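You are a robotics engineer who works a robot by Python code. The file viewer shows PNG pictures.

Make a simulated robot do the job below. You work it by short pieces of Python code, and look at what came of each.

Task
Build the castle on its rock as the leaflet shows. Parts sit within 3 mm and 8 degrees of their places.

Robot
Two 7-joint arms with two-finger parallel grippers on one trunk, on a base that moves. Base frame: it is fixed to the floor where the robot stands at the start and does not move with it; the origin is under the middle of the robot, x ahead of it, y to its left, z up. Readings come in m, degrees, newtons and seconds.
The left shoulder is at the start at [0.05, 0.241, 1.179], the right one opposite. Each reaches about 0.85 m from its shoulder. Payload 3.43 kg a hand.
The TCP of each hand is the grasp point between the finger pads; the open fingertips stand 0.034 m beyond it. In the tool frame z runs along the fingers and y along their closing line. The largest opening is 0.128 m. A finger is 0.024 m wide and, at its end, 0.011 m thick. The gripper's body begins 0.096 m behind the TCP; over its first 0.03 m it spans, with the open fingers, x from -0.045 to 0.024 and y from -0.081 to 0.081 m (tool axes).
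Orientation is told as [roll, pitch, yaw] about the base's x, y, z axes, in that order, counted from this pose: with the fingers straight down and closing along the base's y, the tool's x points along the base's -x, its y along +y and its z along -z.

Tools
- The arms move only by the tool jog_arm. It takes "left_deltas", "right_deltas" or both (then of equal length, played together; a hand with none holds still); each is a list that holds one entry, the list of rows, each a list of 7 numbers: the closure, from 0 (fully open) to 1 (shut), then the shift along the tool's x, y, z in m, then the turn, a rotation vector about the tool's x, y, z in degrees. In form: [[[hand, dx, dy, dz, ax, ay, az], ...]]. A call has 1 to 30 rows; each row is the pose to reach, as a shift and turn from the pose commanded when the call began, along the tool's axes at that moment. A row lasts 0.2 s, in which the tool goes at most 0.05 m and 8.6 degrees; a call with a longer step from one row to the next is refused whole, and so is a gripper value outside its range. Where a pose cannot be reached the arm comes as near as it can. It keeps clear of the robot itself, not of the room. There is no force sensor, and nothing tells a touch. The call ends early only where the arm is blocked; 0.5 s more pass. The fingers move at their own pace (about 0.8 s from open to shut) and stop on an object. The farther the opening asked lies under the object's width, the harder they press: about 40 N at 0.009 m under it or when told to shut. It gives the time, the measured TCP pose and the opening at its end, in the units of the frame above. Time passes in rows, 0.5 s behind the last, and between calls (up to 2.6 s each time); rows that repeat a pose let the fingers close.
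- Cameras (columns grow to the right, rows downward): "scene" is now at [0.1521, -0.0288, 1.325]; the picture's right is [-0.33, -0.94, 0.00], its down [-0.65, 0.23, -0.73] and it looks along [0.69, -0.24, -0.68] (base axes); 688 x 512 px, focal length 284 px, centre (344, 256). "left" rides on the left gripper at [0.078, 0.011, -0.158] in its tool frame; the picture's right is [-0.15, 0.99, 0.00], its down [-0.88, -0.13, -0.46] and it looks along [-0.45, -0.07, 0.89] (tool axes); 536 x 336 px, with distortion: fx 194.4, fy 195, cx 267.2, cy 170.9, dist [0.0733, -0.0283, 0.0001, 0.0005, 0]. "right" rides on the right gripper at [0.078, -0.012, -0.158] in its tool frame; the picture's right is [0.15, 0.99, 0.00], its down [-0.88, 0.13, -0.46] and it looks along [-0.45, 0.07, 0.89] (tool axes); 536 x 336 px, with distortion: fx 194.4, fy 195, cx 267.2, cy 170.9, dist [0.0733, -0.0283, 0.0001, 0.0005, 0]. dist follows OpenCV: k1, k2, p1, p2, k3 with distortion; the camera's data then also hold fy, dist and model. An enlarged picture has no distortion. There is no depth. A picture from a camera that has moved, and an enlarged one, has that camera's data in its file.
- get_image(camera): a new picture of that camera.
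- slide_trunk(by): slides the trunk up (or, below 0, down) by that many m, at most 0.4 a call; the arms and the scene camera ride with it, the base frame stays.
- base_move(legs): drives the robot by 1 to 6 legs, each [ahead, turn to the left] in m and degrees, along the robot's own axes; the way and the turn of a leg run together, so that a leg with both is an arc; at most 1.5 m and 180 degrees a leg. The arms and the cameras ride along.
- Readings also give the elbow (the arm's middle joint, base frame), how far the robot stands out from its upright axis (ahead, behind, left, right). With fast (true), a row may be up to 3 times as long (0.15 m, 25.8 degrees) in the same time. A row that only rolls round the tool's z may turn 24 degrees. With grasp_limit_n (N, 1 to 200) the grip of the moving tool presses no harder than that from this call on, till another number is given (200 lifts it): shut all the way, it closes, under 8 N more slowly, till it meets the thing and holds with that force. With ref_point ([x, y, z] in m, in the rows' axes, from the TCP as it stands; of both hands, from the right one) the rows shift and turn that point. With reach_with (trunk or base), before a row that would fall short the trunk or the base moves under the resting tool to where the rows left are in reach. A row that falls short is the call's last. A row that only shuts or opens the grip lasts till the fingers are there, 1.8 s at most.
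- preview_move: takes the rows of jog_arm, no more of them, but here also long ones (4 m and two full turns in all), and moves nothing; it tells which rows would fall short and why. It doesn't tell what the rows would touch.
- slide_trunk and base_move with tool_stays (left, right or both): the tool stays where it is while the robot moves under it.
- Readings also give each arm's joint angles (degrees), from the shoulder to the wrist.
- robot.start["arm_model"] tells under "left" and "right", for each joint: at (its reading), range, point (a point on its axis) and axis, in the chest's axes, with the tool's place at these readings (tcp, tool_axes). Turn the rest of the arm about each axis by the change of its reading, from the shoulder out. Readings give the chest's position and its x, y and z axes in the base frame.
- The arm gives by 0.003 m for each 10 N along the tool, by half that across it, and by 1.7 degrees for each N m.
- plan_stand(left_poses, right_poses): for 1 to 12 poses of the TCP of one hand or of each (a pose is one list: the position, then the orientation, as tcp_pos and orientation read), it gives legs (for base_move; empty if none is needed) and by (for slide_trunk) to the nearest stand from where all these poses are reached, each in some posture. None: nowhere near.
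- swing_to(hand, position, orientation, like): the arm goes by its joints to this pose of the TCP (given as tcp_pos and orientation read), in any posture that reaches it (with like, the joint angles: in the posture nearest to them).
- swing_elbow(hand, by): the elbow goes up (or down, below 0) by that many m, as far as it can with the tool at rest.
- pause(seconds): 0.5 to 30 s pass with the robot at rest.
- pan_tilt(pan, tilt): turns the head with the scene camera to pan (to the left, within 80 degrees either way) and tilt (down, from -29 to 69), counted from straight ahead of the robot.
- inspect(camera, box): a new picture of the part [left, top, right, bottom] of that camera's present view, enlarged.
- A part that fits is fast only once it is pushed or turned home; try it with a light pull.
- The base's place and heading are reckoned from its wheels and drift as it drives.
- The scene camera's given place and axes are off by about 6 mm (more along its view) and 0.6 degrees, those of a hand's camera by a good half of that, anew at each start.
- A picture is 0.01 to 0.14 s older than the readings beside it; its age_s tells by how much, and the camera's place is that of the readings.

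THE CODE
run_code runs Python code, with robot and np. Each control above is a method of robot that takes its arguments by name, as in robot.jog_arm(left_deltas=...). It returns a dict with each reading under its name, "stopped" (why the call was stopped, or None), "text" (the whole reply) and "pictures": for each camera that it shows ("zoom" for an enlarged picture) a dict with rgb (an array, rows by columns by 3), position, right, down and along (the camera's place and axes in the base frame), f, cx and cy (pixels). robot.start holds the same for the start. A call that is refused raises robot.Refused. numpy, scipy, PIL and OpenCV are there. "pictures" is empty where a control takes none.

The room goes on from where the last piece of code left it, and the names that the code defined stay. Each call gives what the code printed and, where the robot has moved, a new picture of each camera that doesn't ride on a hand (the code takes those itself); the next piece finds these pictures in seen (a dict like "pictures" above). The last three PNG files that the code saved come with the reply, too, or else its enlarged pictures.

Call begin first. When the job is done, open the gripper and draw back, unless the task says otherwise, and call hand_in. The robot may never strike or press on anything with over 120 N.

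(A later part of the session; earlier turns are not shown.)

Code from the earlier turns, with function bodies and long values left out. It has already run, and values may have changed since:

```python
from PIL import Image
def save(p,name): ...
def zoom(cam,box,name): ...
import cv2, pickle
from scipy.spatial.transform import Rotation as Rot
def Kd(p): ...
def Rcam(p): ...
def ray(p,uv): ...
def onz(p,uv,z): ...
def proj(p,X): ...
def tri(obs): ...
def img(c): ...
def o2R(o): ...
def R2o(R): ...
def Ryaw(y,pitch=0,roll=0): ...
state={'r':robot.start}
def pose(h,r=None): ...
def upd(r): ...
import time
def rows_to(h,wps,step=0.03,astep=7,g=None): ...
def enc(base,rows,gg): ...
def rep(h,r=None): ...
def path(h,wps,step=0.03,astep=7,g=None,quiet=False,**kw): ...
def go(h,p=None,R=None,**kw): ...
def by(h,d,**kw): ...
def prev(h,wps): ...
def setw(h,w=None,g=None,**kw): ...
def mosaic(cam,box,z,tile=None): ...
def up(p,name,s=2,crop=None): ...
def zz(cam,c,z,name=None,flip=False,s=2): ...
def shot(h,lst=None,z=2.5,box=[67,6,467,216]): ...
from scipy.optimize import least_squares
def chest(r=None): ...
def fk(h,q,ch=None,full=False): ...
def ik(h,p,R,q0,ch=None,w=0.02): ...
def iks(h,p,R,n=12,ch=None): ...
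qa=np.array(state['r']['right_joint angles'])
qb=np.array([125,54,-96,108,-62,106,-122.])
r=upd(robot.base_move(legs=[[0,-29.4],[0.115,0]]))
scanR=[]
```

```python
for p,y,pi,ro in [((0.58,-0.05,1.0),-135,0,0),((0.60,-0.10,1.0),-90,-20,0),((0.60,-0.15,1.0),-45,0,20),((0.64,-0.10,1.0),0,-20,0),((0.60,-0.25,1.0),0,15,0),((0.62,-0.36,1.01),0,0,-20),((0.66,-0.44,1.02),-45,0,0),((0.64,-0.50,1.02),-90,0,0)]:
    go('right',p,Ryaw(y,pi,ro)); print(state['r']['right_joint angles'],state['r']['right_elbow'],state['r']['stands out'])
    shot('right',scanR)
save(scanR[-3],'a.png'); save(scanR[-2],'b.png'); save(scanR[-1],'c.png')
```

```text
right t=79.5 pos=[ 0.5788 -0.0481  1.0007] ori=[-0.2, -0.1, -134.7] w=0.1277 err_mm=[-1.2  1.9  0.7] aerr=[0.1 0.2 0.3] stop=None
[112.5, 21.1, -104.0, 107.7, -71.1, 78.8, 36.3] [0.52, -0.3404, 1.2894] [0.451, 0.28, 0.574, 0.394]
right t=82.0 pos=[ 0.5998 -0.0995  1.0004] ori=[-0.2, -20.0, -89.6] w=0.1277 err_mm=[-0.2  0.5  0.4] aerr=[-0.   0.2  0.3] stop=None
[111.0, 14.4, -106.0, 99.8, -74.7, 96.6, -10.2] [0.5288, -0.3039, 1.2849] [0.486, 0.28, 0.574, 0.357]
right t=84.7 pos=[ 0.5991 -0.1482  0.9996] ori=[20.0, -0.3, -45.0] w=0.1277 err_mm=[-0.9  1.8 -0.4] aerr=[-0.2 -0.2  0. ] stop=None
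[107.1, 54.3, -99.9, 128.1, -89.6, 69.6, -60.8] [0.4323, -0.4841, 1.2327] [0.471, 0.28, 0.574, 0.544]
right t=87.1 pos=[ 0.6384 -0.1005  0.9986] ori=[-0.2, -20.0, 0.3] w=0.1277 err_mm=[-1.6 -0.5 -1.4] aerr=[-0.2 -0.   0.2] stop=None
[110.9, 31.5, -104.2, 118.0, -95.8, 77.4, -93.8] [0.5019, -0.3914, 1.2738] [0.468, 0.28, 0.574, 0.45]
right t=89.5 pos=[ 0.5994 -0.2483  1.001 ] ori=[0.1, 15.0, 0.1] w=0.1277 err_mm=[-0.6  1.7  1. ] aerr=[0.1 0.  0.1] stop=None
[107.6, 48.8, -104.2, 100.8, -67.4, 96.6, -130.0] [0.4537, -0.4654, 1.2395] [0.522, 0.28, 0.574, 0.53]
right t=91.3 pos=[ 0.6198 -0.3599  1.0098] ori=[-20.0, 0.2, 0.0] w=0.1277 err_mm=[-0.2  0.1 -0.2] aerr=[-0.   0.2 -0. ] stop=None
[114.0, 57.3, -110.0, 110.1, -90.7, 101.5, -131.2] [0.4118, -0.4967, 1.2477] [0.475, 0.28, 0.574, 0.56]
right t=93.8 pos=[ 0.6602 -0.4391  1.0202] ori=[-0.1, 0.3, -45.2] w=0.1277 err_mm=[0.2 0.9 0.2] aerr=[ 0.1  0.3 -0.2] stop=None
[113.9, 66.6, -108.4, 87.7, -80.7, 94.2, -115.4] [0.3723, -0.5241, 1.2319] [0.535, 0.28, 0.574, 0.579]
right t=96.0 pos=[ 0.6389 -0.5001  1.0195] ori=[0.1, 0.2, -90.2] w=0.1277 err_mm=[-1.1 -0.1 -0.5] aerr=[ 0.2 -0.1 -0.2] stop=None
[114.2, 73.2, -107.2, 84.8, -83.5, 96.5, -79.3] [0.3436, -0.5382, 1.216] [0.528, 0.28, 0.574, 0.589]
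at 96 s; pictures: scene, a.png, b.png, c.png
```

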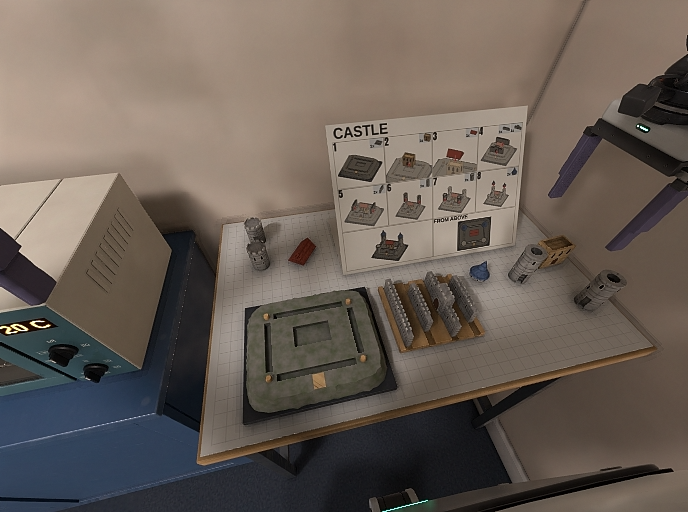

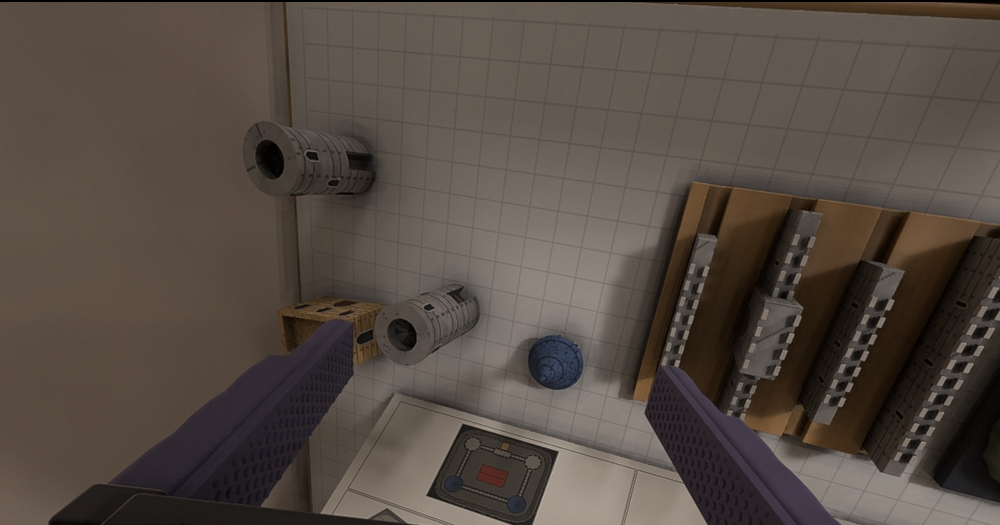

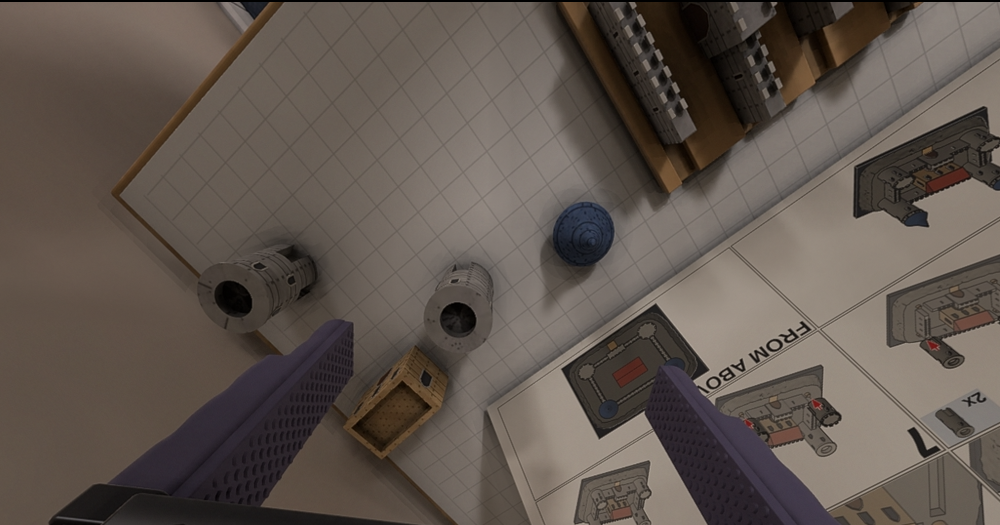

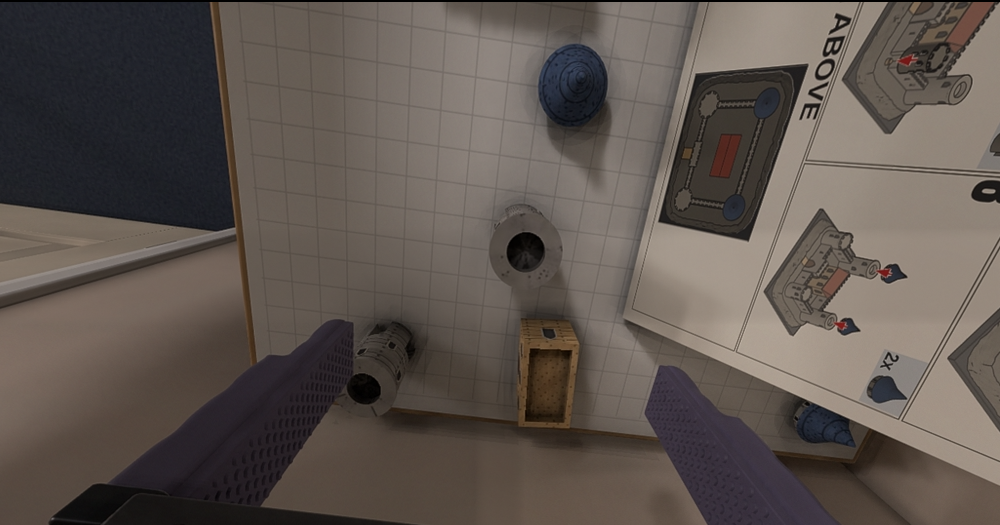

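```python
def rect(p,x0,x1,y0,y1,z,res=0.0005,frame=None):
    """top view: rows along -x (far at top), columns along -y (left at left)"""
    nx,ny=int(round((x1-x0)/res)),int(round((y1-y0)/res))
    A=np.array([[0,-res,x1],[-res,0,y1],[0,0,z],[0,0,1.]])
    if frame is not None: A=frame@A
    K,_=Kd(p); R=Rcam(p); Pm=K@np.c_[R.T,-R.T@p['position']]
    return cv2.warpPerspective(p['rgb'],Pm@A,(ny,nx),flags=cv2.INTER_CUBIC|cv2.WARP_INVERSE_MAP)
def ridge(a,s=1.3):
    g=np.log(a.astype(np.float32).mean(2)+5)
    b=cv2.GaussianBlur(g,(0,0),s)
    return np.gradient(np.gradient(b,axis=0),axis=0),np.gradient(np.gradient(b,axis=1),axis=1)
def gridfit(p,x0,x1,y0,y1,z):
    res=0.0005; a=rect(p,x0,x1,y0,y1,z,res); rx,ry=ridge(a)
    X=x1-np.arange(a.shape[0])[:,None]*res; Y=y1-np.arange(a.shape[1])[None,:]*res
    out=[]
    for rr,ax in ((rx,0),(ry,1)):
        rr=rr.clip(-0.01,0.01); best=(0,)
        for th in np.radians(np.arange(0,4.1,0.2)):
            u=X*np.cos(th)+Y*np.sin(th) if ax==0 else -X*np.sin(th)+Y*np.cos(th)
            u0=0.53 if ax==0 else -0.46
            hb=np.bincount(((u-u.min())/0.0002).round().astype(int).ravel(),rr.ravel()); uu=u.min()+np.arange(len(hb))*0.0002-u0
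            for pit in np.arange(0.017,0.024,0.00005):
                c=[(hb*np.exp(-2j*np.pi*k*uu/pit)).sum() for k in (1,2,3,4)]
                s=sum(abs(x) for x in c)
                if s>best[0]: best=(s,np.degrees(th),pit,(-np.angle(c[0])/2/np.pi*pit))
        out.append(best)
    return out
for k in (0,14,15,16): print(k,gridfit(scanR[k],0.48,0.60,-0.52,-0.36,0.815))
Image.fromarray(rect(scanR[0],0.42,0.76,-0.64,0.0,0.815)).save('a.png')
Image.fromarray(rect(scanR[16],0.42,0.76,-0.64,0.0,0.815)).save('b.png')
```

```text
0 [(np.float64(128.0995433621881), np.float64(1.0), np.float64(0.020300000000000096), np.float64(-0.003384672419953701)), (np.float64(135.3520310837143), np.float64(1.0), np.float64(0.020300000000000096), np.float64(0.0029793029745071825))]
14 [(np.float64(145.71413834609675), np.float64(1.0), np.float64(0.020250000000000094), np.float64(-0.003999238524726971)), (np.float64(137.17108153312617), np.float64(1.0), np.float64(0.020300000000000096), np.float64(0.0014577070426493944))]
15 [(np.float64(132.6061882999262), np.float64(1.0), np.float64(0.020200000000000093), np.float64(-0.00258648853540374)), (np.float64(140.97986069767194), np.float64(1.0), np.float64(0.020250000000000094), np.float64(0.004958699222680168))]
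16 [(np.float64(148.5066090938767), np.float64(1.0), np.float64(0.020300000000000096), np.float64(-0.0016313039539260683)), (np.float64(139.730649487628), np.float64(1.0), np.float64(0.020350000000000097), np.float64(0.003850859225767899))]
at 96 s; pictures: a.png, b.png
```

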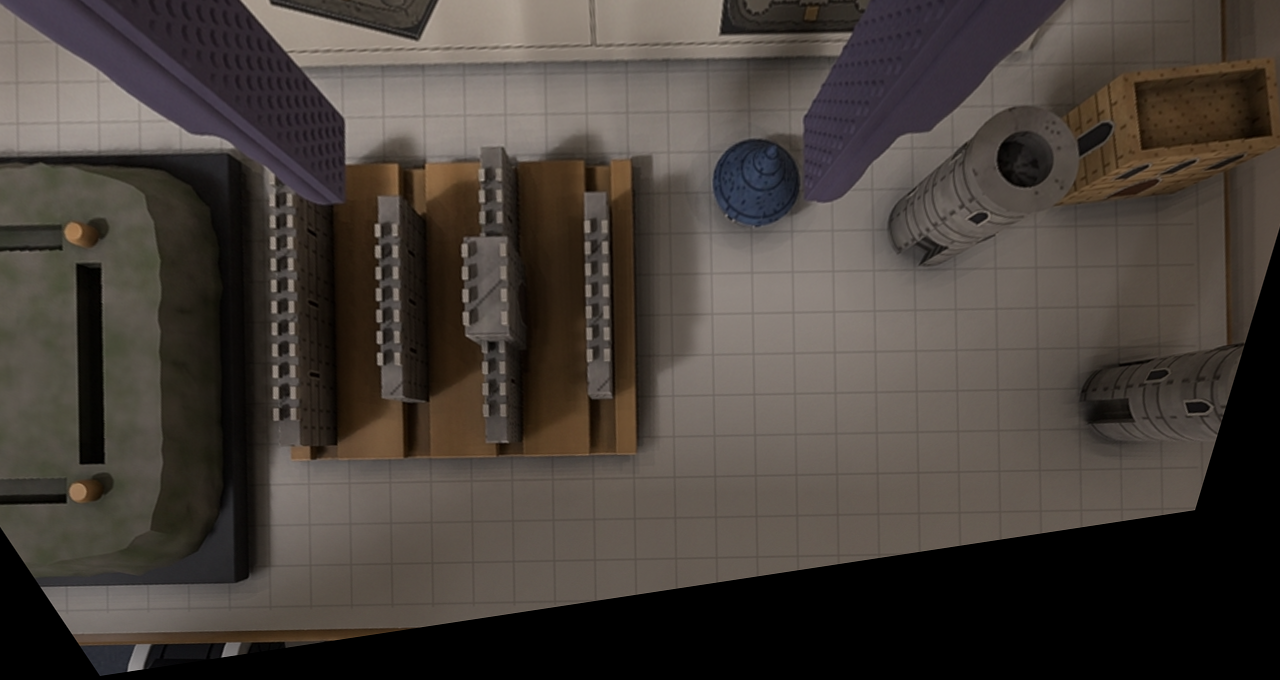

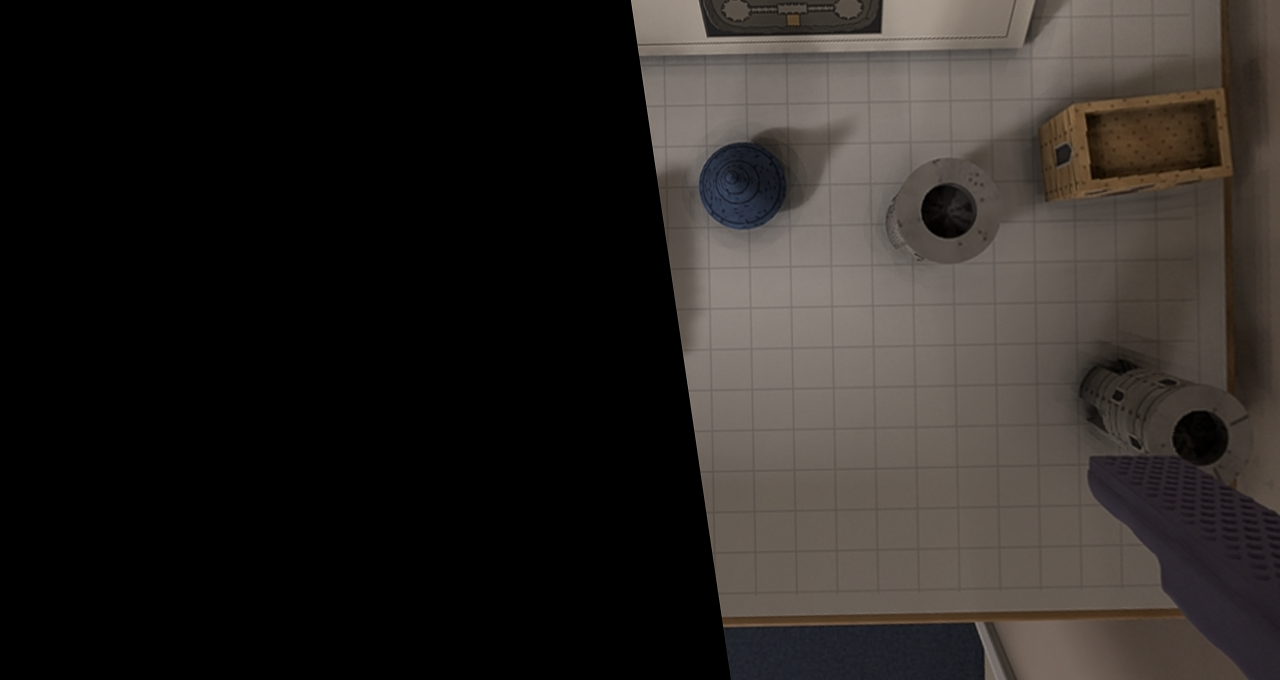

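```python
def T4(R,t):
    T=np.eye(4); T[:3,:3]=R; T[:3,3]=t; return T
def Rz(a): return Rot.from_euler('z',a,degrees=True).as_matrix()
TG=T4(Rz(1.0),[0.527,-0.457,0.820]); PIT=0.02
IR=range(-3,22); JR=range(-7,32)
offx={i:0. for i in range(-10,30)}; offy={j:0. for j in range(-12,40)}
def withpose(p,T):
    q=dict(p); q['position']=T[:3,3].copy(); q['right'],q['down'],q['along']=T[:3,0].copy(),T[:3,1].copy(),T[:3,2].copy(); return q
def camT(p): return T4(Rcam(p),p['position'])
def segs(p,win):
    res=0.0005; x0,x1,y0,y1=-0.08,0.44,-0.16,0.64
    a=rect(p,x0,x1,y0,y1,0,res,TG); rx,ry=ridge(a,1.4)
    af=a.astype(np.float32); g=af.mean(2); lg=np.log(g+5)
    sat=(af.max(2)-af.min(2))/(g+1)
    ok=(sat<0.30)&(g>35)&(af[...,0]>=af[...,2]-4)
    obs=[]; w=int(round(win/res))
    for ax in (0,1):
        for i in IR:
            for j in JR:
                cxg,cyg=(i*PIT,(j+.5)*PIT) if ax==0 else ((i+.5)*PIT,j*PIT)
                r0,c0=int(round((x1-cxg)/res)),int(round((y1-cyg)/res))
                W_=max(w,7)+1
                if ax==0: sl=(slice(r0-W_,r0+W_+1),slice(c0-12,c0+13))
                else: sl=(slice(r0-12,r0+13),slice(c0-W_,c0+W_+1))
                if min(sl[0].start,sl[1].start)<0 or sl[0].stop>g.shape[0] or sl[1].stop>g.shape[1]: continue
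                if not ok[sl].all(): continue
                B=rx[sl] if ax==0 else ry[sl].T; Lg=lg[sl] if ax==0 else lg[sl].T
                if Lg.std()>0.07: continue
                pr=B.mean(1); k=W_-w+np.argmax(pr[W_-w:W_+w+1])
                if pr[k]<0.002 or pr[k]<pr[k-1] or pr[k]<pr[k+1] or B[k].std()>0.8*pr[k]: continue
                d=k-W_+0.5*(pr[k-1]-pr[k+1])/(pr[k-1]-2*pr[k]+pr[k+1])
                X=np.array([x1-(r0+d)*res,y1-c0*res,0,1]) if ax==0 else np.array([x1-r0*res,y1-(c0+d)*res,0,1])
                obs.append((ax,i if ax==0 else j,*(TG@X)[:3]))
    obs=np.array(obs)
    if len(obs)<10: return None
    Y=(obs[:,2:]-p['position'])@Rcam(p)
    return obs[:,0].astype(int),obs[:,1].astype(int),Y/Y[:,2:]
def dT(x): return T4(Rot.from_rotvec(x[3:6]).as_matrix(),x[:3])
def gres(T,ob):
    ax,idx,Y=ob; Tg=np.linalg.inv(TG)@T; v=Y@Tg[:3,:3].T; s=-Tg[2,3]/v[:,2]; X=Tg[:3,3]+v*s[:,None]
    off=np.array([offx[i] if a==0 else offy[i] for a,i in zip(ax,idx)])
    return (np.where(ax==0,X[:,0],X[:,1])-idx*PIT-off)*1000,np.linalg.norm(v,axis=1)*s
def gridpnp(p,T0=None,wins=(0.007,0.003,0.0015),verbose=True):
    T=camT(p) if T0 is None else T0; Ti=T.copy()
    for win in wins:
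        ob=segs(withpose(p,T),win)
        if ob is None: print('no grid'); return None
        _,dist=gres(T,ob); wgt=0.35/np.maximum(dist,0.25)
        def f(x): return np.r_[gres(T@dT(x),ob)[0]*wgt,x[:3]*5,x[3:]*2]
        x=np.zeros(6)
        for fs in ((2,0.5) if win>0.004 else (0.3,0.15)):
            s=least_squares(f,x,loss='cauchy',f_scale=fs,x_scale=1e-3); x=s.x
        T=T@dT(x)
    e=gres(T,ob)[0]; inl=np.abs(e)<0.6
    cov=np.linalg.inv(s.jac.T@s.jac)*np.mean(e[inl]**2)
    q=withpose(p,T); q['ob']=ob; q['T0']=camT(p) if 'T0' not in p else p['T0']
    if verbose: print(f"n={len(e)} inl={inl.sum()} rms={np.sqrt(np.mean(e[inl]**2)):.3f} shift={np.round((T[:3,3]-Ti[:3,3])*1000,1)} rot={np.round(np.degrees(Rot.from_matrix(T[:3,:3]@Ti[:3,:3].T).as_rotvec()),2)} sd={np.round(np.sqrt(np.diag(cov))[:3]*1000,2)}")
    return q
t0=time.time(); GR=[gridpnp(p) for p in scanR]; print(time.time()-t0)
```

```text
n=353 inl=349 rms=0.039 shift=[ 2.9  0.  -0.2] rot=[-0.06 -0.02 -0.06] sd=[0.02 0.03 0.01]
n=269 inl=264 rms=0.055 shift=[ 2.6 -0.8  0.4] rot=[-0.11  0.01 -0.08] sd=[0.03 0.05 0.01]
n=209 inl=204 rms=0.074 shift=[ 1.8 -0.6 -0.1] rot=[-0.1  -0.08 -0.15] sd=[0.06 0.07 0.02]
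n=316 inl=311 rms=0.048 shift=[ 0.6  0.4 -0.1] rot=[-0.15 -0.   -0.03] sd=[0.02 0.04 0.01]
n=251 inl=244 rms=0.049 shift=[-0.1 -0.6 -1.6] rot=[-0.06  0.18 -0.13] sd=[0.03 0.06 0.02]
n=236 inl=236 rms=0.033 shift=[ 0.5  0.2 -0.9] rot=[-0.11 -0.02 -0.12] sd=[0.04 0.03 0.01]
n=231 inl=231 rms=0.034 shift=[ 1.9  2.2 -0.4] rot=[ 0.03  0.15 -0.13] sd=[0.03 0.04 0.01]
n=298 inl=295 rms=0.039 shift=[ 1.9  2.4 -0.5] rot=[ 0.07  0.13 -0.11] sd=[0.03 0.04 0.02]
n=219 inl=207 rms=0.045 shift=[ 2.   3.5 -1. ] rot=[ 0.11  0.07 -0.12] sd=[0.03 0.04 0.02]
n=166 inl=162 rms=0.079 shift=[ 0.5  1.8 -0.9] rot=[ 0.03  0.12 -0.05] sd=[0.07 0.07 0.03]
n=302 inl=299 rms=0.114 shift=[ 0.9  2.  -1.9] rot=[-0.09  0.07 -0.1 ] sd=[0.08 0.06 0.03]
n=308 inl=305 rms=0.032 shift=[-0.1 -0.3 -1.9] rot=[-0.08  0.11 -0.14] sd=[0.02 0.02 0.01]
n=270 inl=258 rms=0.061 shift=[ 1.6 -0.3 -1.2] rot=[-0.11 -0.11 -0.03] sd=[0.05 0.03 0.02]
n=332 inl=324 rms=0.045 shift=[ 2.2 -1.  -1.1] rot=[-0.19  0.04 -0.01] sd=[0.02 0.04 0.01]
n=331 inl=331 rms=0.032 shift=[ 2.1  0.9 -0.1] rot=[-0.03 -0.11  0.01] sd=[0.02 0.02 0.01]
n=268 inl=268 rms=0.032 shift=[ 1.  -0.3  0.2] rot=[-0.23  0.02 -0.02] sd=[0.03 0.03 0.01]
n=242 inl=240 rms=0.030 shift=[-0.1  0.8 -1.5] rot=[-0.08  0.14 -0.08] sd=[0.04 0.06 0.02]
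34.069586992263794
at 96 s; pictures: none, as the robot has not moved
```

```python
def Tp(pr): return T4(pr[1],pr[0])
def handeye(G,key,B0=None,X0=None,fixB=False):
    G=[g for g in G if g is not None]
    if X0 is None: X0=np.linalg.inv(Tp(G[0]['meas']))@G[0]['T0']
    B0=np.eye(4) if B0 is None else B0
    c=T4(np.eye(3),[0.6,-0.2,0.9])
    def res(x):
        B=B0@c@dT(x[:6]*(0 if fixB else 1))@np.linalg.inv(c); X=X0@dT(x[6:]); out=[]
        for g in G:
            Ta=camT(g)@np.linalg.inv(X); Tb=B@Tp(g[key])
            out.append(np.r_[(Ta[:3,3]-Tb[:3,3])*1000,np.degrees(Rot.from_matrix(Ta[:3,:3]@Tb[:3,:3].T).as_rotvec())])
        return np.array(out),B,X
    s=least_squares(lambda x:np.r_[(res(x)[0]*[1,1,1,5,5,5]).ravel(),x*1e-2],np.zeros(12),x_scale=1e-3)
    e,B,X=res(s.x); print(key,'rms',np.sqrt((e**2).mean(0))); print('B',s.x[:3]*1000,np.degrees(s.x[3:6]),'X',X[:3,3],np.degrees(s.x[9:]))
    cov=np.linalg.inv(s.jac.T@s.jac)*np.mean(s.fun**2); print('sd',np.sqrt(np.diag(cov))*1000)
    return e,B,X
for g in GR[:4]: print((np.linalg.inv(Tp(g['meas']))@g['T0'])[:3,3])
e1,B1,X1=handeye(GR,'meas'); print(np.round(e1,2))
e2,B2,X2=handeye(GR,'cmd'); print(np.round(e2,2))
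```

```text
[ 0.0787 -0.0116 -0.1587]
[ 0.0786 -0.0106 -0.1581]
[ 0.0787 -0.012  -0.1581]
[ 0.0786 -0.011  -0.1578]
meas rms [0.5774 0.5229 0.5746 0.0617 0.0632 0.0753]
B [ 2.0738  1.3204 -2.1317] [ 0.0105 -0.0006  0.0636] X [ 0.0779 -0.0128 -0.1605] [-0.0821 -0.1008  0.1062]
sd [0.1332 0.1304 0.6061 0.3729 0.4312 0.6941 0.1495 0.314  0.5391 0.4227 0.5247 0.715 ]
[[-0.27 -0.05  0.07 -0.04  0.06  0.01]
 [-0.11  0.3   0.12  0.13  0.01 -0.13]
 [-0.93 -0.92 -0.38  0.1   0.03 -0.13]
 [ 0.01  0.87 -0.53 -0.05 -0.14  0.02]
 [-0.71  0.64 -0.76 -0.03 -0.01 -0.11]
 [ 1.03 -0.07  0.78 -0.01  0.01 -0.08]
 [-0.85 -0.14 -0.2   0.05 -0.03 -0.01]
 [ 0.56  0.41 -0.92  0.11  0.02  0.02]
 [-0.47 -0.1  -0.24  0.08  0.11  0.11]
 [ 0.23 -0.94 -0.17  0.01  0.04 -0.02]
 [ 0.28  0.51 -0.74  0.08  0.07  0.06]
 [ 0.32 -0.85  0.62  0.   -0.11  0.12]
 [ 1.16  0.41  0.92 -0.04  0.03  0.04]
 [ 0.4  -0.38 -0.16  0.01 -0.08  0.02]
 [-0.24  0.15  0.32  0.01  0.05 -0.02]
 [-0.09 -0.17  0.26  0.03 -0.    0.09]
 [-0.31  0.34  1.02  0.06  0.04 -0.05]]
cmd rms [0.5524 0.8355 0.6462 0.0882 0.1238 0.0899]
B [ 1.4337  2.3488 -2.4029] [-0.009  -0.014  -0.0086] X [ 0.0774 -0.013  -0.1608] [-0.0948 -0.0191 -0.0068]
sd [0.175  0.1713 0.7966 0.4905 0.5669 0.9147 0.1966 0.4126 0.7087 0.5558 0.6906 0.9414]
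[[ 0.76 -0.86  0.07  0.16 -0.11  0.15]
 [ 0.91  0.49 -1.62 -0.08 -0.06  0.1 ]
 [ 0.11  2.06 -0.57 -0.1  -0.05  0.1 ]
 [-1.52  1.28 -0.03  0.1  -0.1  -0.05]
 [-0.42  0.25  0.84 -0.1  -0.07 -0.07]
 [ 0.   -1.57 -0.   -0.08 -0.06 -0.05]
 [-0.15 -0.05  0.54  0.09 -0.15 -0.08]
 [ 0.24 -0.09  0.62  0.05  0.02 -0.05]
 [ 0.35 -0.29 -0.93  0.04  0.   -0.05]
 [-0.32  0.26  0.53  0.06  0.21  0.11]
 [ 0.54  0.37 -0.2   0.01  0.06  0.09]
 [-0.38 -0.26  0.28 -0.09 -0.18 -0.14]
 [-0.03 -1.18 -0.65  0.01  0.06  0.07]
 [-0.31  0.48  1.    0.06 -0.06 -0.06]
 [-0.04 -0.67 -0.14  0.01  0.23 -0.08]
 [ 0.59 -0.09  0.01 -0.03  0.25 -0.08]
 [-0.34 -0.12  0.25  0.19 -0.03 -0.11]]
at 96 s; pictures: none, as the robot has not moved
```

```python
XC={'right':X1.copy()}; BW={'right':B1.copy()}
def toolcam(p,h):   # picture with its pose in the tool frame
    return withpose(p,XC[h])
def show(p,name,lines=(),pts=(),s=2,crop=None,flip=False,norm=True):
    a=p['rgb']; ox,oy=0,0
    if crop is not None:
        crop=[int(max(0,c)) for c in crop]; a=a[crop[1]:crop[3],crop[0]:crop[2]]; ox,oy=crop[:2]
    a=cv2.resize(a,None,fx=s,fy=s,interpolation=cv2.INTER_CUBIC)
    if norm:
        lo,hi=np.percentile(a,0.3),np.percentile(a,99.8); a=(((a.astype(float)-lo)/(hi-lo)).clip(0,1)**0.75*255).astype(np.uint8)
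    a=np.ascontiguousarray(a)
    cols=[(0,255,0),(255,0,0),(0,200,255),(255,255,0),(255,0,255)]
    def px(X): return (proj(p,X)-[ox,oy]+0.5)*s-0.5
    for k,L in enumerate(lines):
        c=cols[0]
        if isinstance(L,tuple): L,c=L[0],cols[L[1]]
        cv2.polylines(a,[np.round(px(L)*16).astype(np.int32)],False,c,1,cv2.LINE_AA,4)
    for X in pts:
        u=px(X)[0]; cv2.drawMarker(a,(int(round(u[0])),int(round(u[1]))),(255,0,0),cv2.MARKER_CROSS,9,1)
    if flip: a=a[::-1,::-1].copy()
    if name: Image.fromarray(a).save(name)
    return a
def fing(w,z0=-0.02): return [np.array([[0.012,s*w/2,z0],[0.012,s*w/2,0.034],[-0.012,s*w/2,0.034],[-0.012,s*w/2,z0]]) for s in (1,-1)]
go('right',(0.56,-0.42,1.02),Ryaw(-60))
FI=[]
for w,n in ((0.05,'a.png'),(0.015,'b.png')):
    setw('right',w); p=zz('right',(268,158),6); p['w']=state['r']['right_width']; FI.append(p)
    show(toolcam(p,'right'),n,fing(p['w']),s=2.5)
```

```text
right t=97.9 pos=[ 0.5597 -0.4202  1.0195] ori=[0.0, -0.4, -59.6] w=0.1277 err_mm=[-0.3 -0.2 -0.5] aerr=[-0.3 -0.2  0.4] stop=None
right t=99.0 pos=[ 0.5597 -0.4202  1.0197] ori=[-0.1, -0.1, -60.0] w=0.0497 err_mm=[-0.3 -0.2 -0.3] aerr=[-0.1  0.  -0. ] stop=None
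right t=99.8 pos=[ 0.5598 -0.4202  1.0197] ori=[-0.1, -0.2, -60.0] w=0.0151 err_mm=[-0.2 -0.2 -0.3] aerr=[-0.2 -0.  -0. ] stop=None
at 100 s; pictures: scene, a.png, b.png
```

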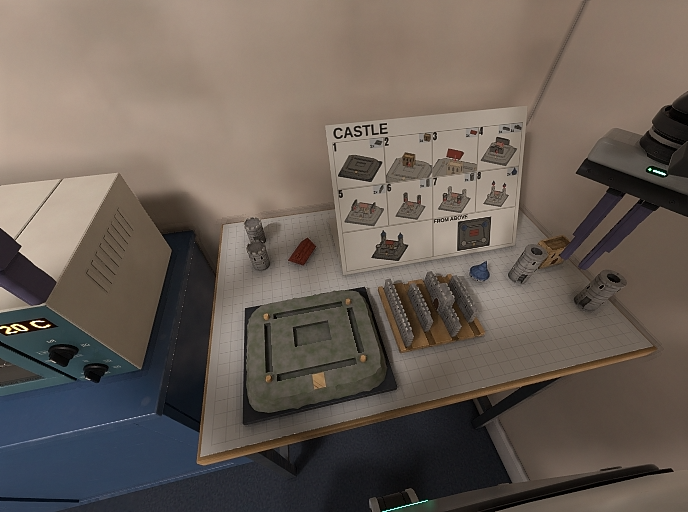

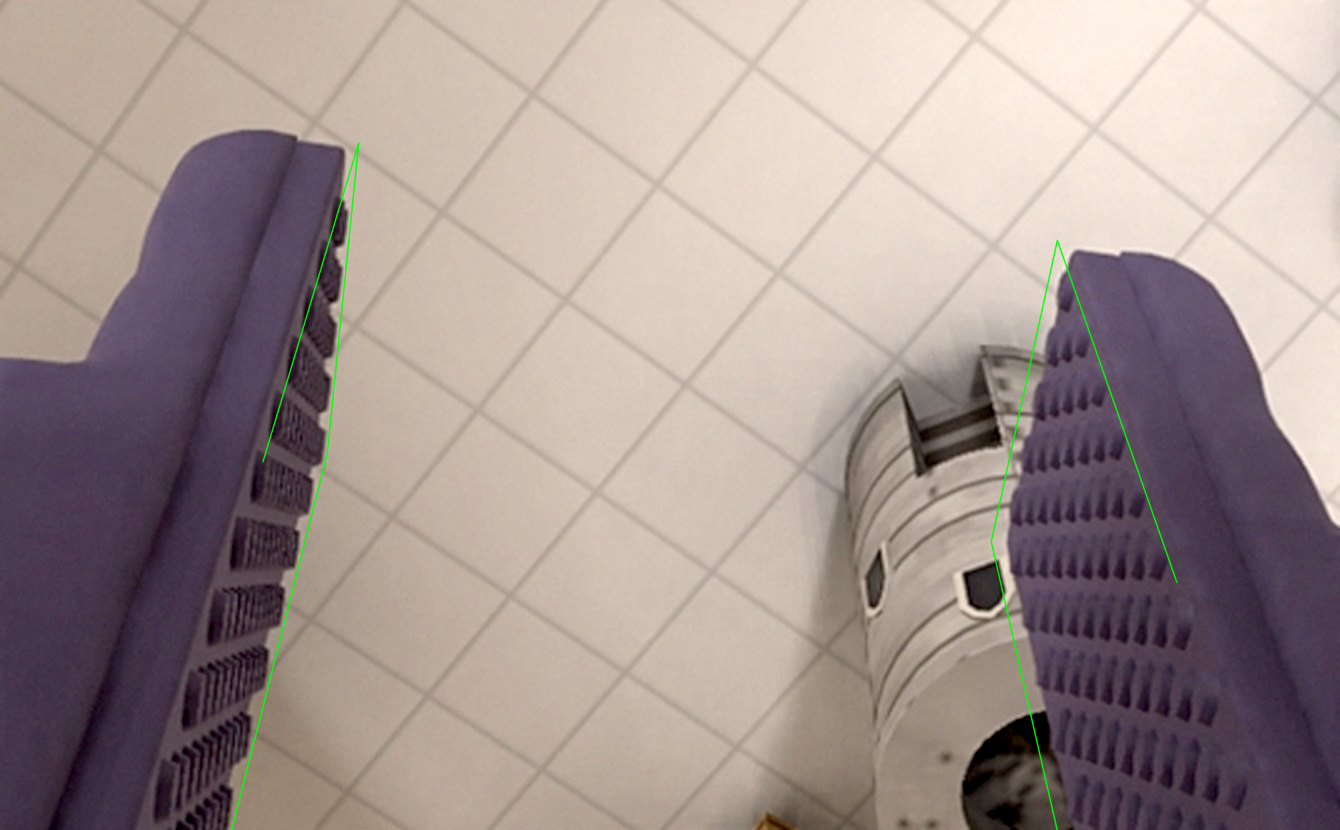

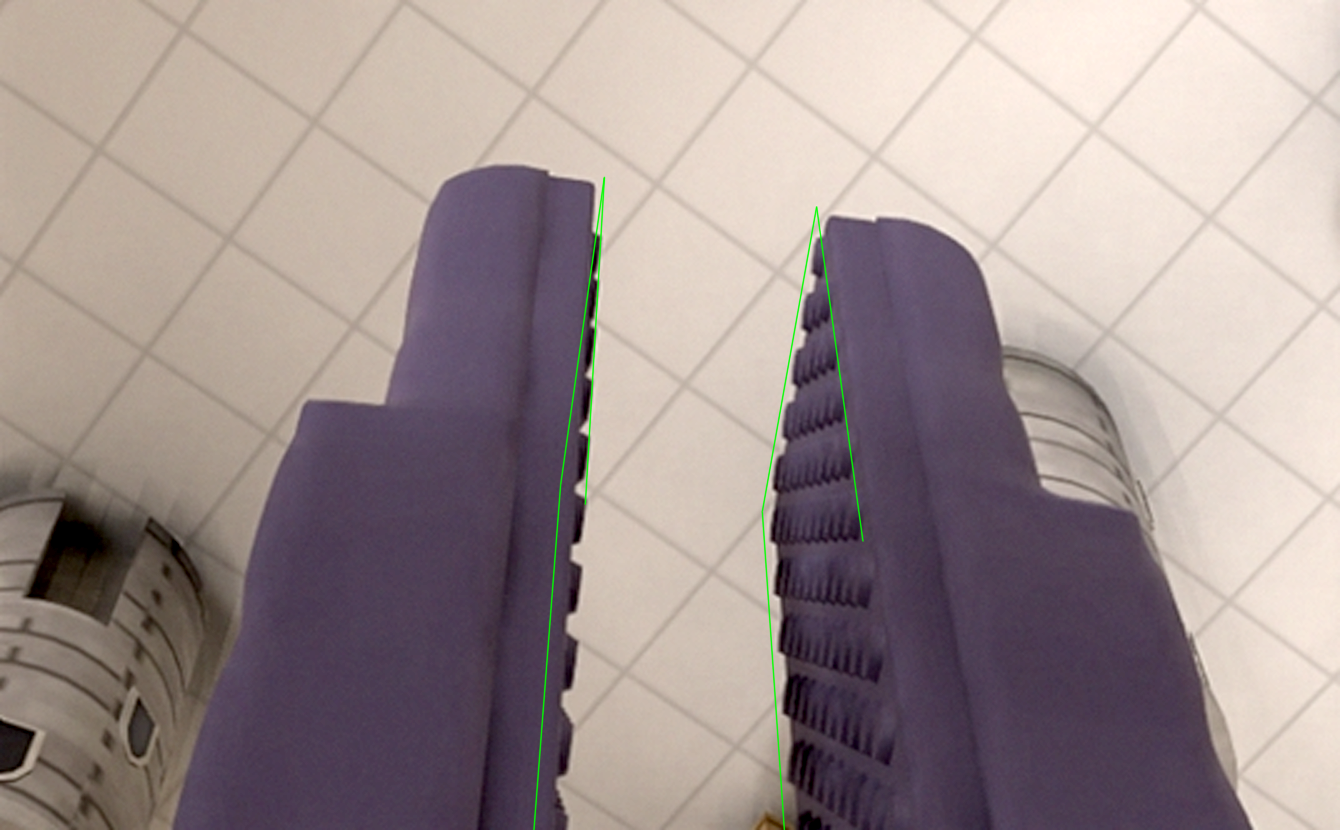

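```python
def sweep(ps,x0,x1,y0,y1,zs,res=0.0005):
    out=[]
    for z in zs:
        A=[]
        for p in ps:
            g=np.log(rect(p,x0,x1,y0,y1,z,res).astype(np.float32).mean(2)+5); g=cv2.GaussianBlur(g,(0,0),0.8)-cv2.GaussianBlur(g,(0,0),5); g-=g.mean(); A.append(g/(np.linalg.norm(g)+1e-9))
        A=np.array(A).reshape(len(A),-1); C=A@A.T; out.append((C.sum()-len(A))/(len(A)*(len(A)-1)))
    out=np.array(out); k=out.argmax(); return zs[k],out[k]
print(sweep([GR[k] for k in (1,2,3,4,8,9)],0.565,0.65,-0.06,0.05,np.arange(0.835,0.875,0.0005)))
zr=sweep([GR[k] for k in (1,2,3,4,8,9)],0.565,0.65,-0.06,0.05,np.arange(0.835,0.875,0.0005))[0]
def rshow(p,name,x0,x1,y0,y1,z,res=0.00025,lines=(),tick=0.01,gam=0.7):
    a=rect(p,x0,x1,y0,y1,z,res); lo,hi=np.percentile(a,0.3),np.percentile(a,99.8); a=np.ascontiguousarray((((a.astype(float)-lo)/(hi-lo)).clip(0,1)**gam*255).astype(np.uint8))
    for x in np.arange(np.ceil(x0/tick),x1/tick)*tick:
        r=int(round((x1-x)/res)); cv2.line(a,(0,r),(8,r),(255,255,0),1); cv2.putText(a,f'{x*1000:.0f}',(10,r+4),0,0.35,(255,255,0),1,cv2.LINE_AA)
    for y in np.arange(np.ceil(y0/tick),y1/tick)*tick:
        c=int(round((y1-y)/res)); cv2.line(a,(c,0),(c,8),(255,255,0),1); cv2.putText(a,f'{y*1000:.0f}',(c-12,20),0,0.35,(255,255,0),1,cv2.LINE_AA)
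    for L in lines:
        L=np.array(L); cv2.polylines(a,[np.round(np.c_[(y1-L[:,1])/res,(x1-L[:,0])/res]*16).astype(np.int32)],False,(0,255,0),1,cv2.LINE_AA,4)
    if name: Image.fromarray(a).save(name)
    return a
rshow(GR[2],'a.png',0.50,0.70,-0.12,0.11,zr,0.0002); rshow(GR[8],'b.png',0.50,0.70,-0.12,0.11,zr,0.0002); rshow(GR[4],'c.png',0.50,0.70,-0.12,0.11,zr,0.0002)
```

```text
(np.float64(0.8589999999999973), np.float32(0.8343212))
at 100 s; pictures: a.png, b.png, c.png
```

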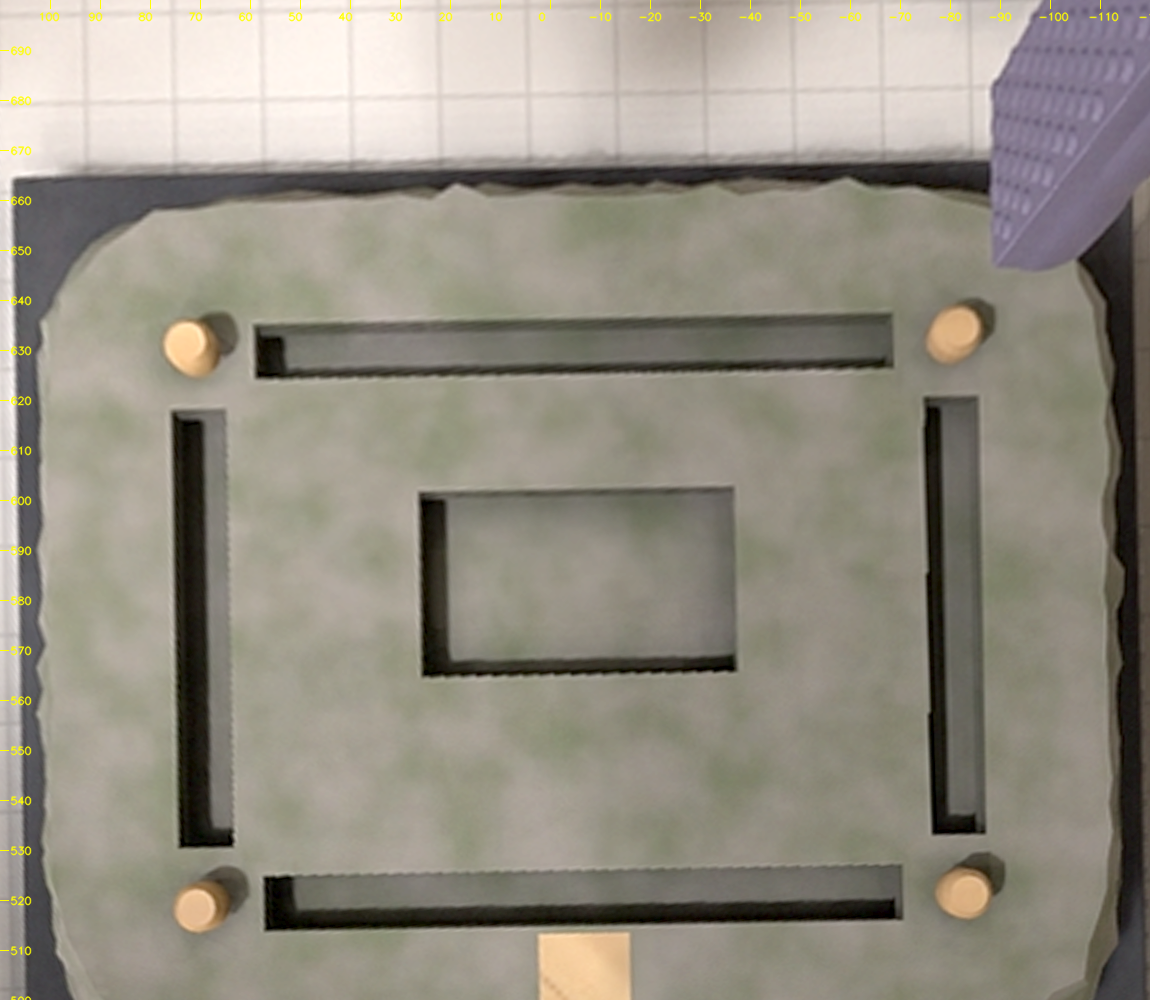

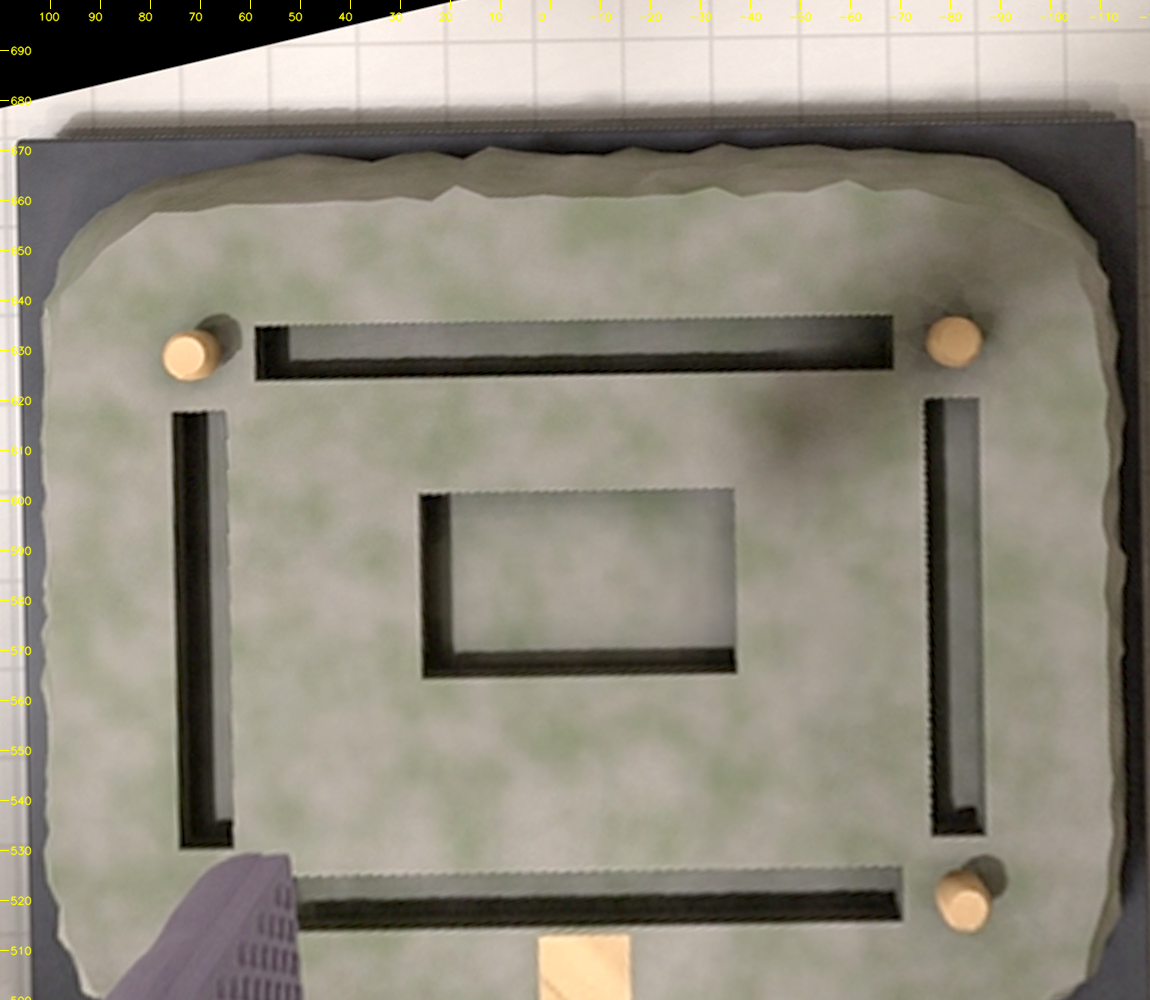

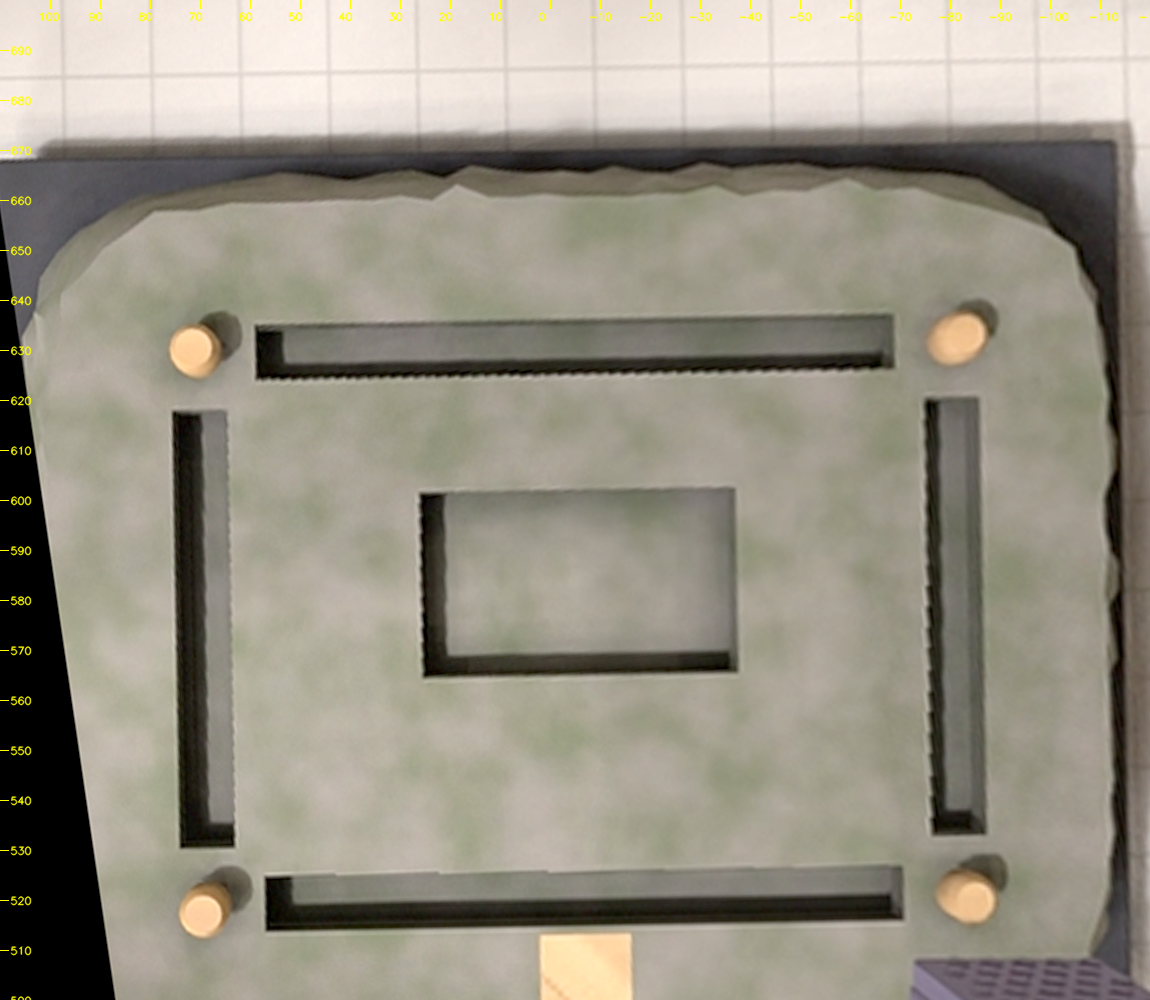

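```python
from scipy.ndimage import map_coordinates
def pj(p,X):
    Y=(X-p['position'])@p.setdefault('_R',Rcam(p)); return np.c_[p['f']*Y[:,0]/Y[:,2]+p['cx'],p.get('fy',p['f'])*Y[:,1]/Y[:,2]+p['cy']]
_wp=withpose
def withpose(p,T):
    q=_wp(p,T); q.pop('_R',None); return q
def lin(a,b,n=20,t0=0.08):
    a,b=np.array(a,float),np.array(b,float); t=np.linspace(t0,1-t0,n)[:,None]; return a+(b-a)*t
def circ(c,r,a0=0,a1=360,n=36):
    a=np.radians(np.linspace(a0,a1,n)); return np.array(c)+r*np.c_[np.cos(a),np.sin(a),0*a]
def xf(T,X): return np.array(X)@T[:3,:3].T+T[:3,3]
def edgefit(model,x0,ps,wins=(3,1.5),prior=None,thr=0.03,verbose=True,scale=None):
    """model(x,k)-> list of curves (n,3) for picture k"""
    x=np.array(x0,float)
    G=[cv2.GaussianBlur(np.log(p['rgb'].astype(np.float32)+8),(0,0),0.6) for p in ps]
    for win in wins:
        O=[]
        for k,p in enumerate(ps):
            cs=model(x,k); U=[];N=[]
            for c in cs:
                u=pj(p,c); t=np.gradient(u,axis=0); t/=np.linalg.norm(t,axis=1)[:,None]+1e-12; U.append(u); N.append(np.c_[-t[:,1],t[:,0]])
            U=np.vstack(U);N=np.vstack(N); Tn=np.c_[N[:,1],-N[:,0]]
            s=np.arange(-win-1,win+1.01,0.25); pr=0
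            for tt in (-1.5,-0.75,0,0.75,1.5):
                Q=U[:,None]+N[:,None]*s[None,:,None]+Tn[:,None]*tt
                pr=pr+np.stack([map_coordinates(G[k][...,c],[Q[...,1],Q[...,0]],order=1,mode='nearest') for c in range(3)],-1)/5
            g=np.linalg.norm(pr[:,4:]-pr[:,:-4],axis=2)/np.sqrt(3); sc=s[2:-2]
            j=g.argmax(1); ii=np.arange(len(j)); jj=j.clip(1,g.shape[1]-2)
            den=g[ii,jj-1]-2*g[ii,jj]+g[ii,jj+1]; d=sc[jj]+0.25*0.5*(g[ii,jj-1]-g[ii,jj+1])/np.minimum(den,-1e-9)
            h_,w_=G[k].shape[:2]
            ok=(j==jj)&(g[ii,jj]>thr)&(U[:,0]>5)&(U[:,1]>5)&(U[:,0]<w_-5)&(U[:,1]<h_-5)
            O.append((ok,U+N*d[:,None],N))
        def f(x):
            r=[(((pj(p,np.vstack(model(x,k)))-O[k][1])*O[k][2]).sum(1))[O[k][0]] for k,p in enumerate(ps)]
            if prior is not None: r.append(prior(x))
            return np.concatenate(r)
        s=least_squares(f,x,loss='cauchy',f_scale=max(0.3,win/5),x_scale='jac',diff_step=None); x=s.x
    e=s.fun; sd=np.sqrt(np.diag(np.linalg.pinv(s.jac.T@s.jac)))*0.3
    if verbose: print('n',len(e),'of',sum(len(o[0]) for o in O),'inl',(abs(e)<0.7).sum(),'med',np.round(np.median(abs(e)),2),'x',np.round(x,2),'sd',np.round(sd,2))
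    return x
def rectc(cx,cy,lx,ly,z,n=20):
    c=[(cx-lx/2,cy-ly/2,z),(cx+lx/2,cy-ly/2,z),(cx+lx/2,cy+ly/2,z),(cx-lx/2,cy+ly/2,z)]
    return [lin(c[i],c[(i+1)%4],max(4,int(np.linalg.norm(np.subtract(c[i],c[(i+1)%4]))/3)),0.12) for i in range(4)]
def TM(x,y,z,yaw): return T4(Rz(yaw),np.array([x,y,z])/1000)
def rockm(x,k=0):
    cx,cy,z,yaw,a,b,w,l1,l2,px,py,pl,pw=x; T=TM(cx,cy,z,yaw)
    cs=rectc(a,0,w,l1,0)+rectc(-a,0,w,l1,0)+rectc(0,b,l2,w,0)+rectc(0,-b,l2,w,0)+rectc(px,py,pw,pl,0)
    return [xf(T,c/1000) for c in cs]
RV=[GR[k] for k in (1,2,3,4,8,9,10,12)]
xr=edgefit(rockm,[575.7,-5.6,859,1.0,55,75,11,127.4,87.2,8,0,63,37],RV,wins=(1.5,1,1))
```

```text
Traceback (most recent call last):
  File "code34", line 51, in <module>
    xr=edgefit(rockm,[575.7,-5.6,859,1.0,55,75,11,127.4,87.2,8,0,63,37],RV,wins=(1.5,1,1))
  File "code34", line 38, in edgefit
    s=least_squares(f,x,loss='cauchy',f_scale=max(0.3,win/5),x_scale='jac',diff_step=None); x=s.x
  File "code34", line 35, in f
    r=[(((pj(p,np.vstack(model(x,k)))-O[k][1])*O[k][2]).sum(1))[O[k][0]] for k,p in enumerate(ps)]
          ~~~~~~~~~~~~~~~~~~~~~~~~~~~^~~~~~~~
ValueError: operands could not be broadcast together with shapes (356,2) (382,2)
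at 100 s; pictures: none, as the robot has not moved
```

```python
def rectc(cx,cy,lx,ly,z,nx=12,ny=12):
    c=[(cx-lx/2,cy-ly/2,z),(cx+lx/2,cy-ly/2,z),(cx+lx/2,cy+ly/2,z),(cx-lx/2,cy+ly/2,z)]
    return [lin(c[i],c[(i+1)%4],ny if i%2 else nx,0.2 if (ny if i%2 else nx)<6 else 0.06) for i in range(4)]
def rockm(x,k=0):
    cx,cy,z,yaw,a,b,w,l1,l2,px,py,pl,pw=x; T=TM(cx,cy,z,yaw)
    cs=rectc(a,0,w,l1,0,5,30)+rectc(-a,0,w,l1,0,5,30)+rectc(0,b,l2,w,0,24,5)+rectc(0,-b,l2,w,0,24,5)+rectc(px,py,pw,pl,0)
    return [xf(T,c/1000) for c in cs]
xr=edgefit(rockm,[575.7,-5.6,859,1.0,55,75,11,127.4,87.2,8,0,63,37],RV,wins=(1.5,1,1))
TR=TM(*xr[:4])
rshow(GR[8],'a.png',0.50,0.70,-0.12,0.11,xr[2]/1000,0.0002,lines=rockm(xr))
# walls in the rack
print(sweep([GR[k] for k in (0,1,5,6,7)],0.56,0.67,-0.16,-0.13,np.arange(0.84,0.89,0.0005)))
print(sweep([GR[k] for k in (0,1,5,6,7)],0.60,0.635,-0.26,-0.235,np.arange(0.84,0.90,0.0005)))
rshow(GR[5],'b.png',0.52,0.70,-0.33,-0.11,0.865,0.0002); rshow(GR[7],'c.png',0.52,0.70,-0.33,-0.11,0.865,0.0002)
```

```text
n 2203 of 2432 inl 2191 med 0.09 x [575.65  -5.78 860.03   1.    54.95  74.98  10.87 127.14  87.14   7.98  -0.04  62.77  36.88] sd [0.01 0.01 0.02 0.01 0.01 0.01 0.01 0.04 0.04 0.02 0.02 0.03 0.03]
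(np.float64(0.84), np.float32(0.25222626))
(np.float64(0.8829999999999952), np.float32(0.39589638))
at 100 s; pictures: a.png, b.png, c.png
```

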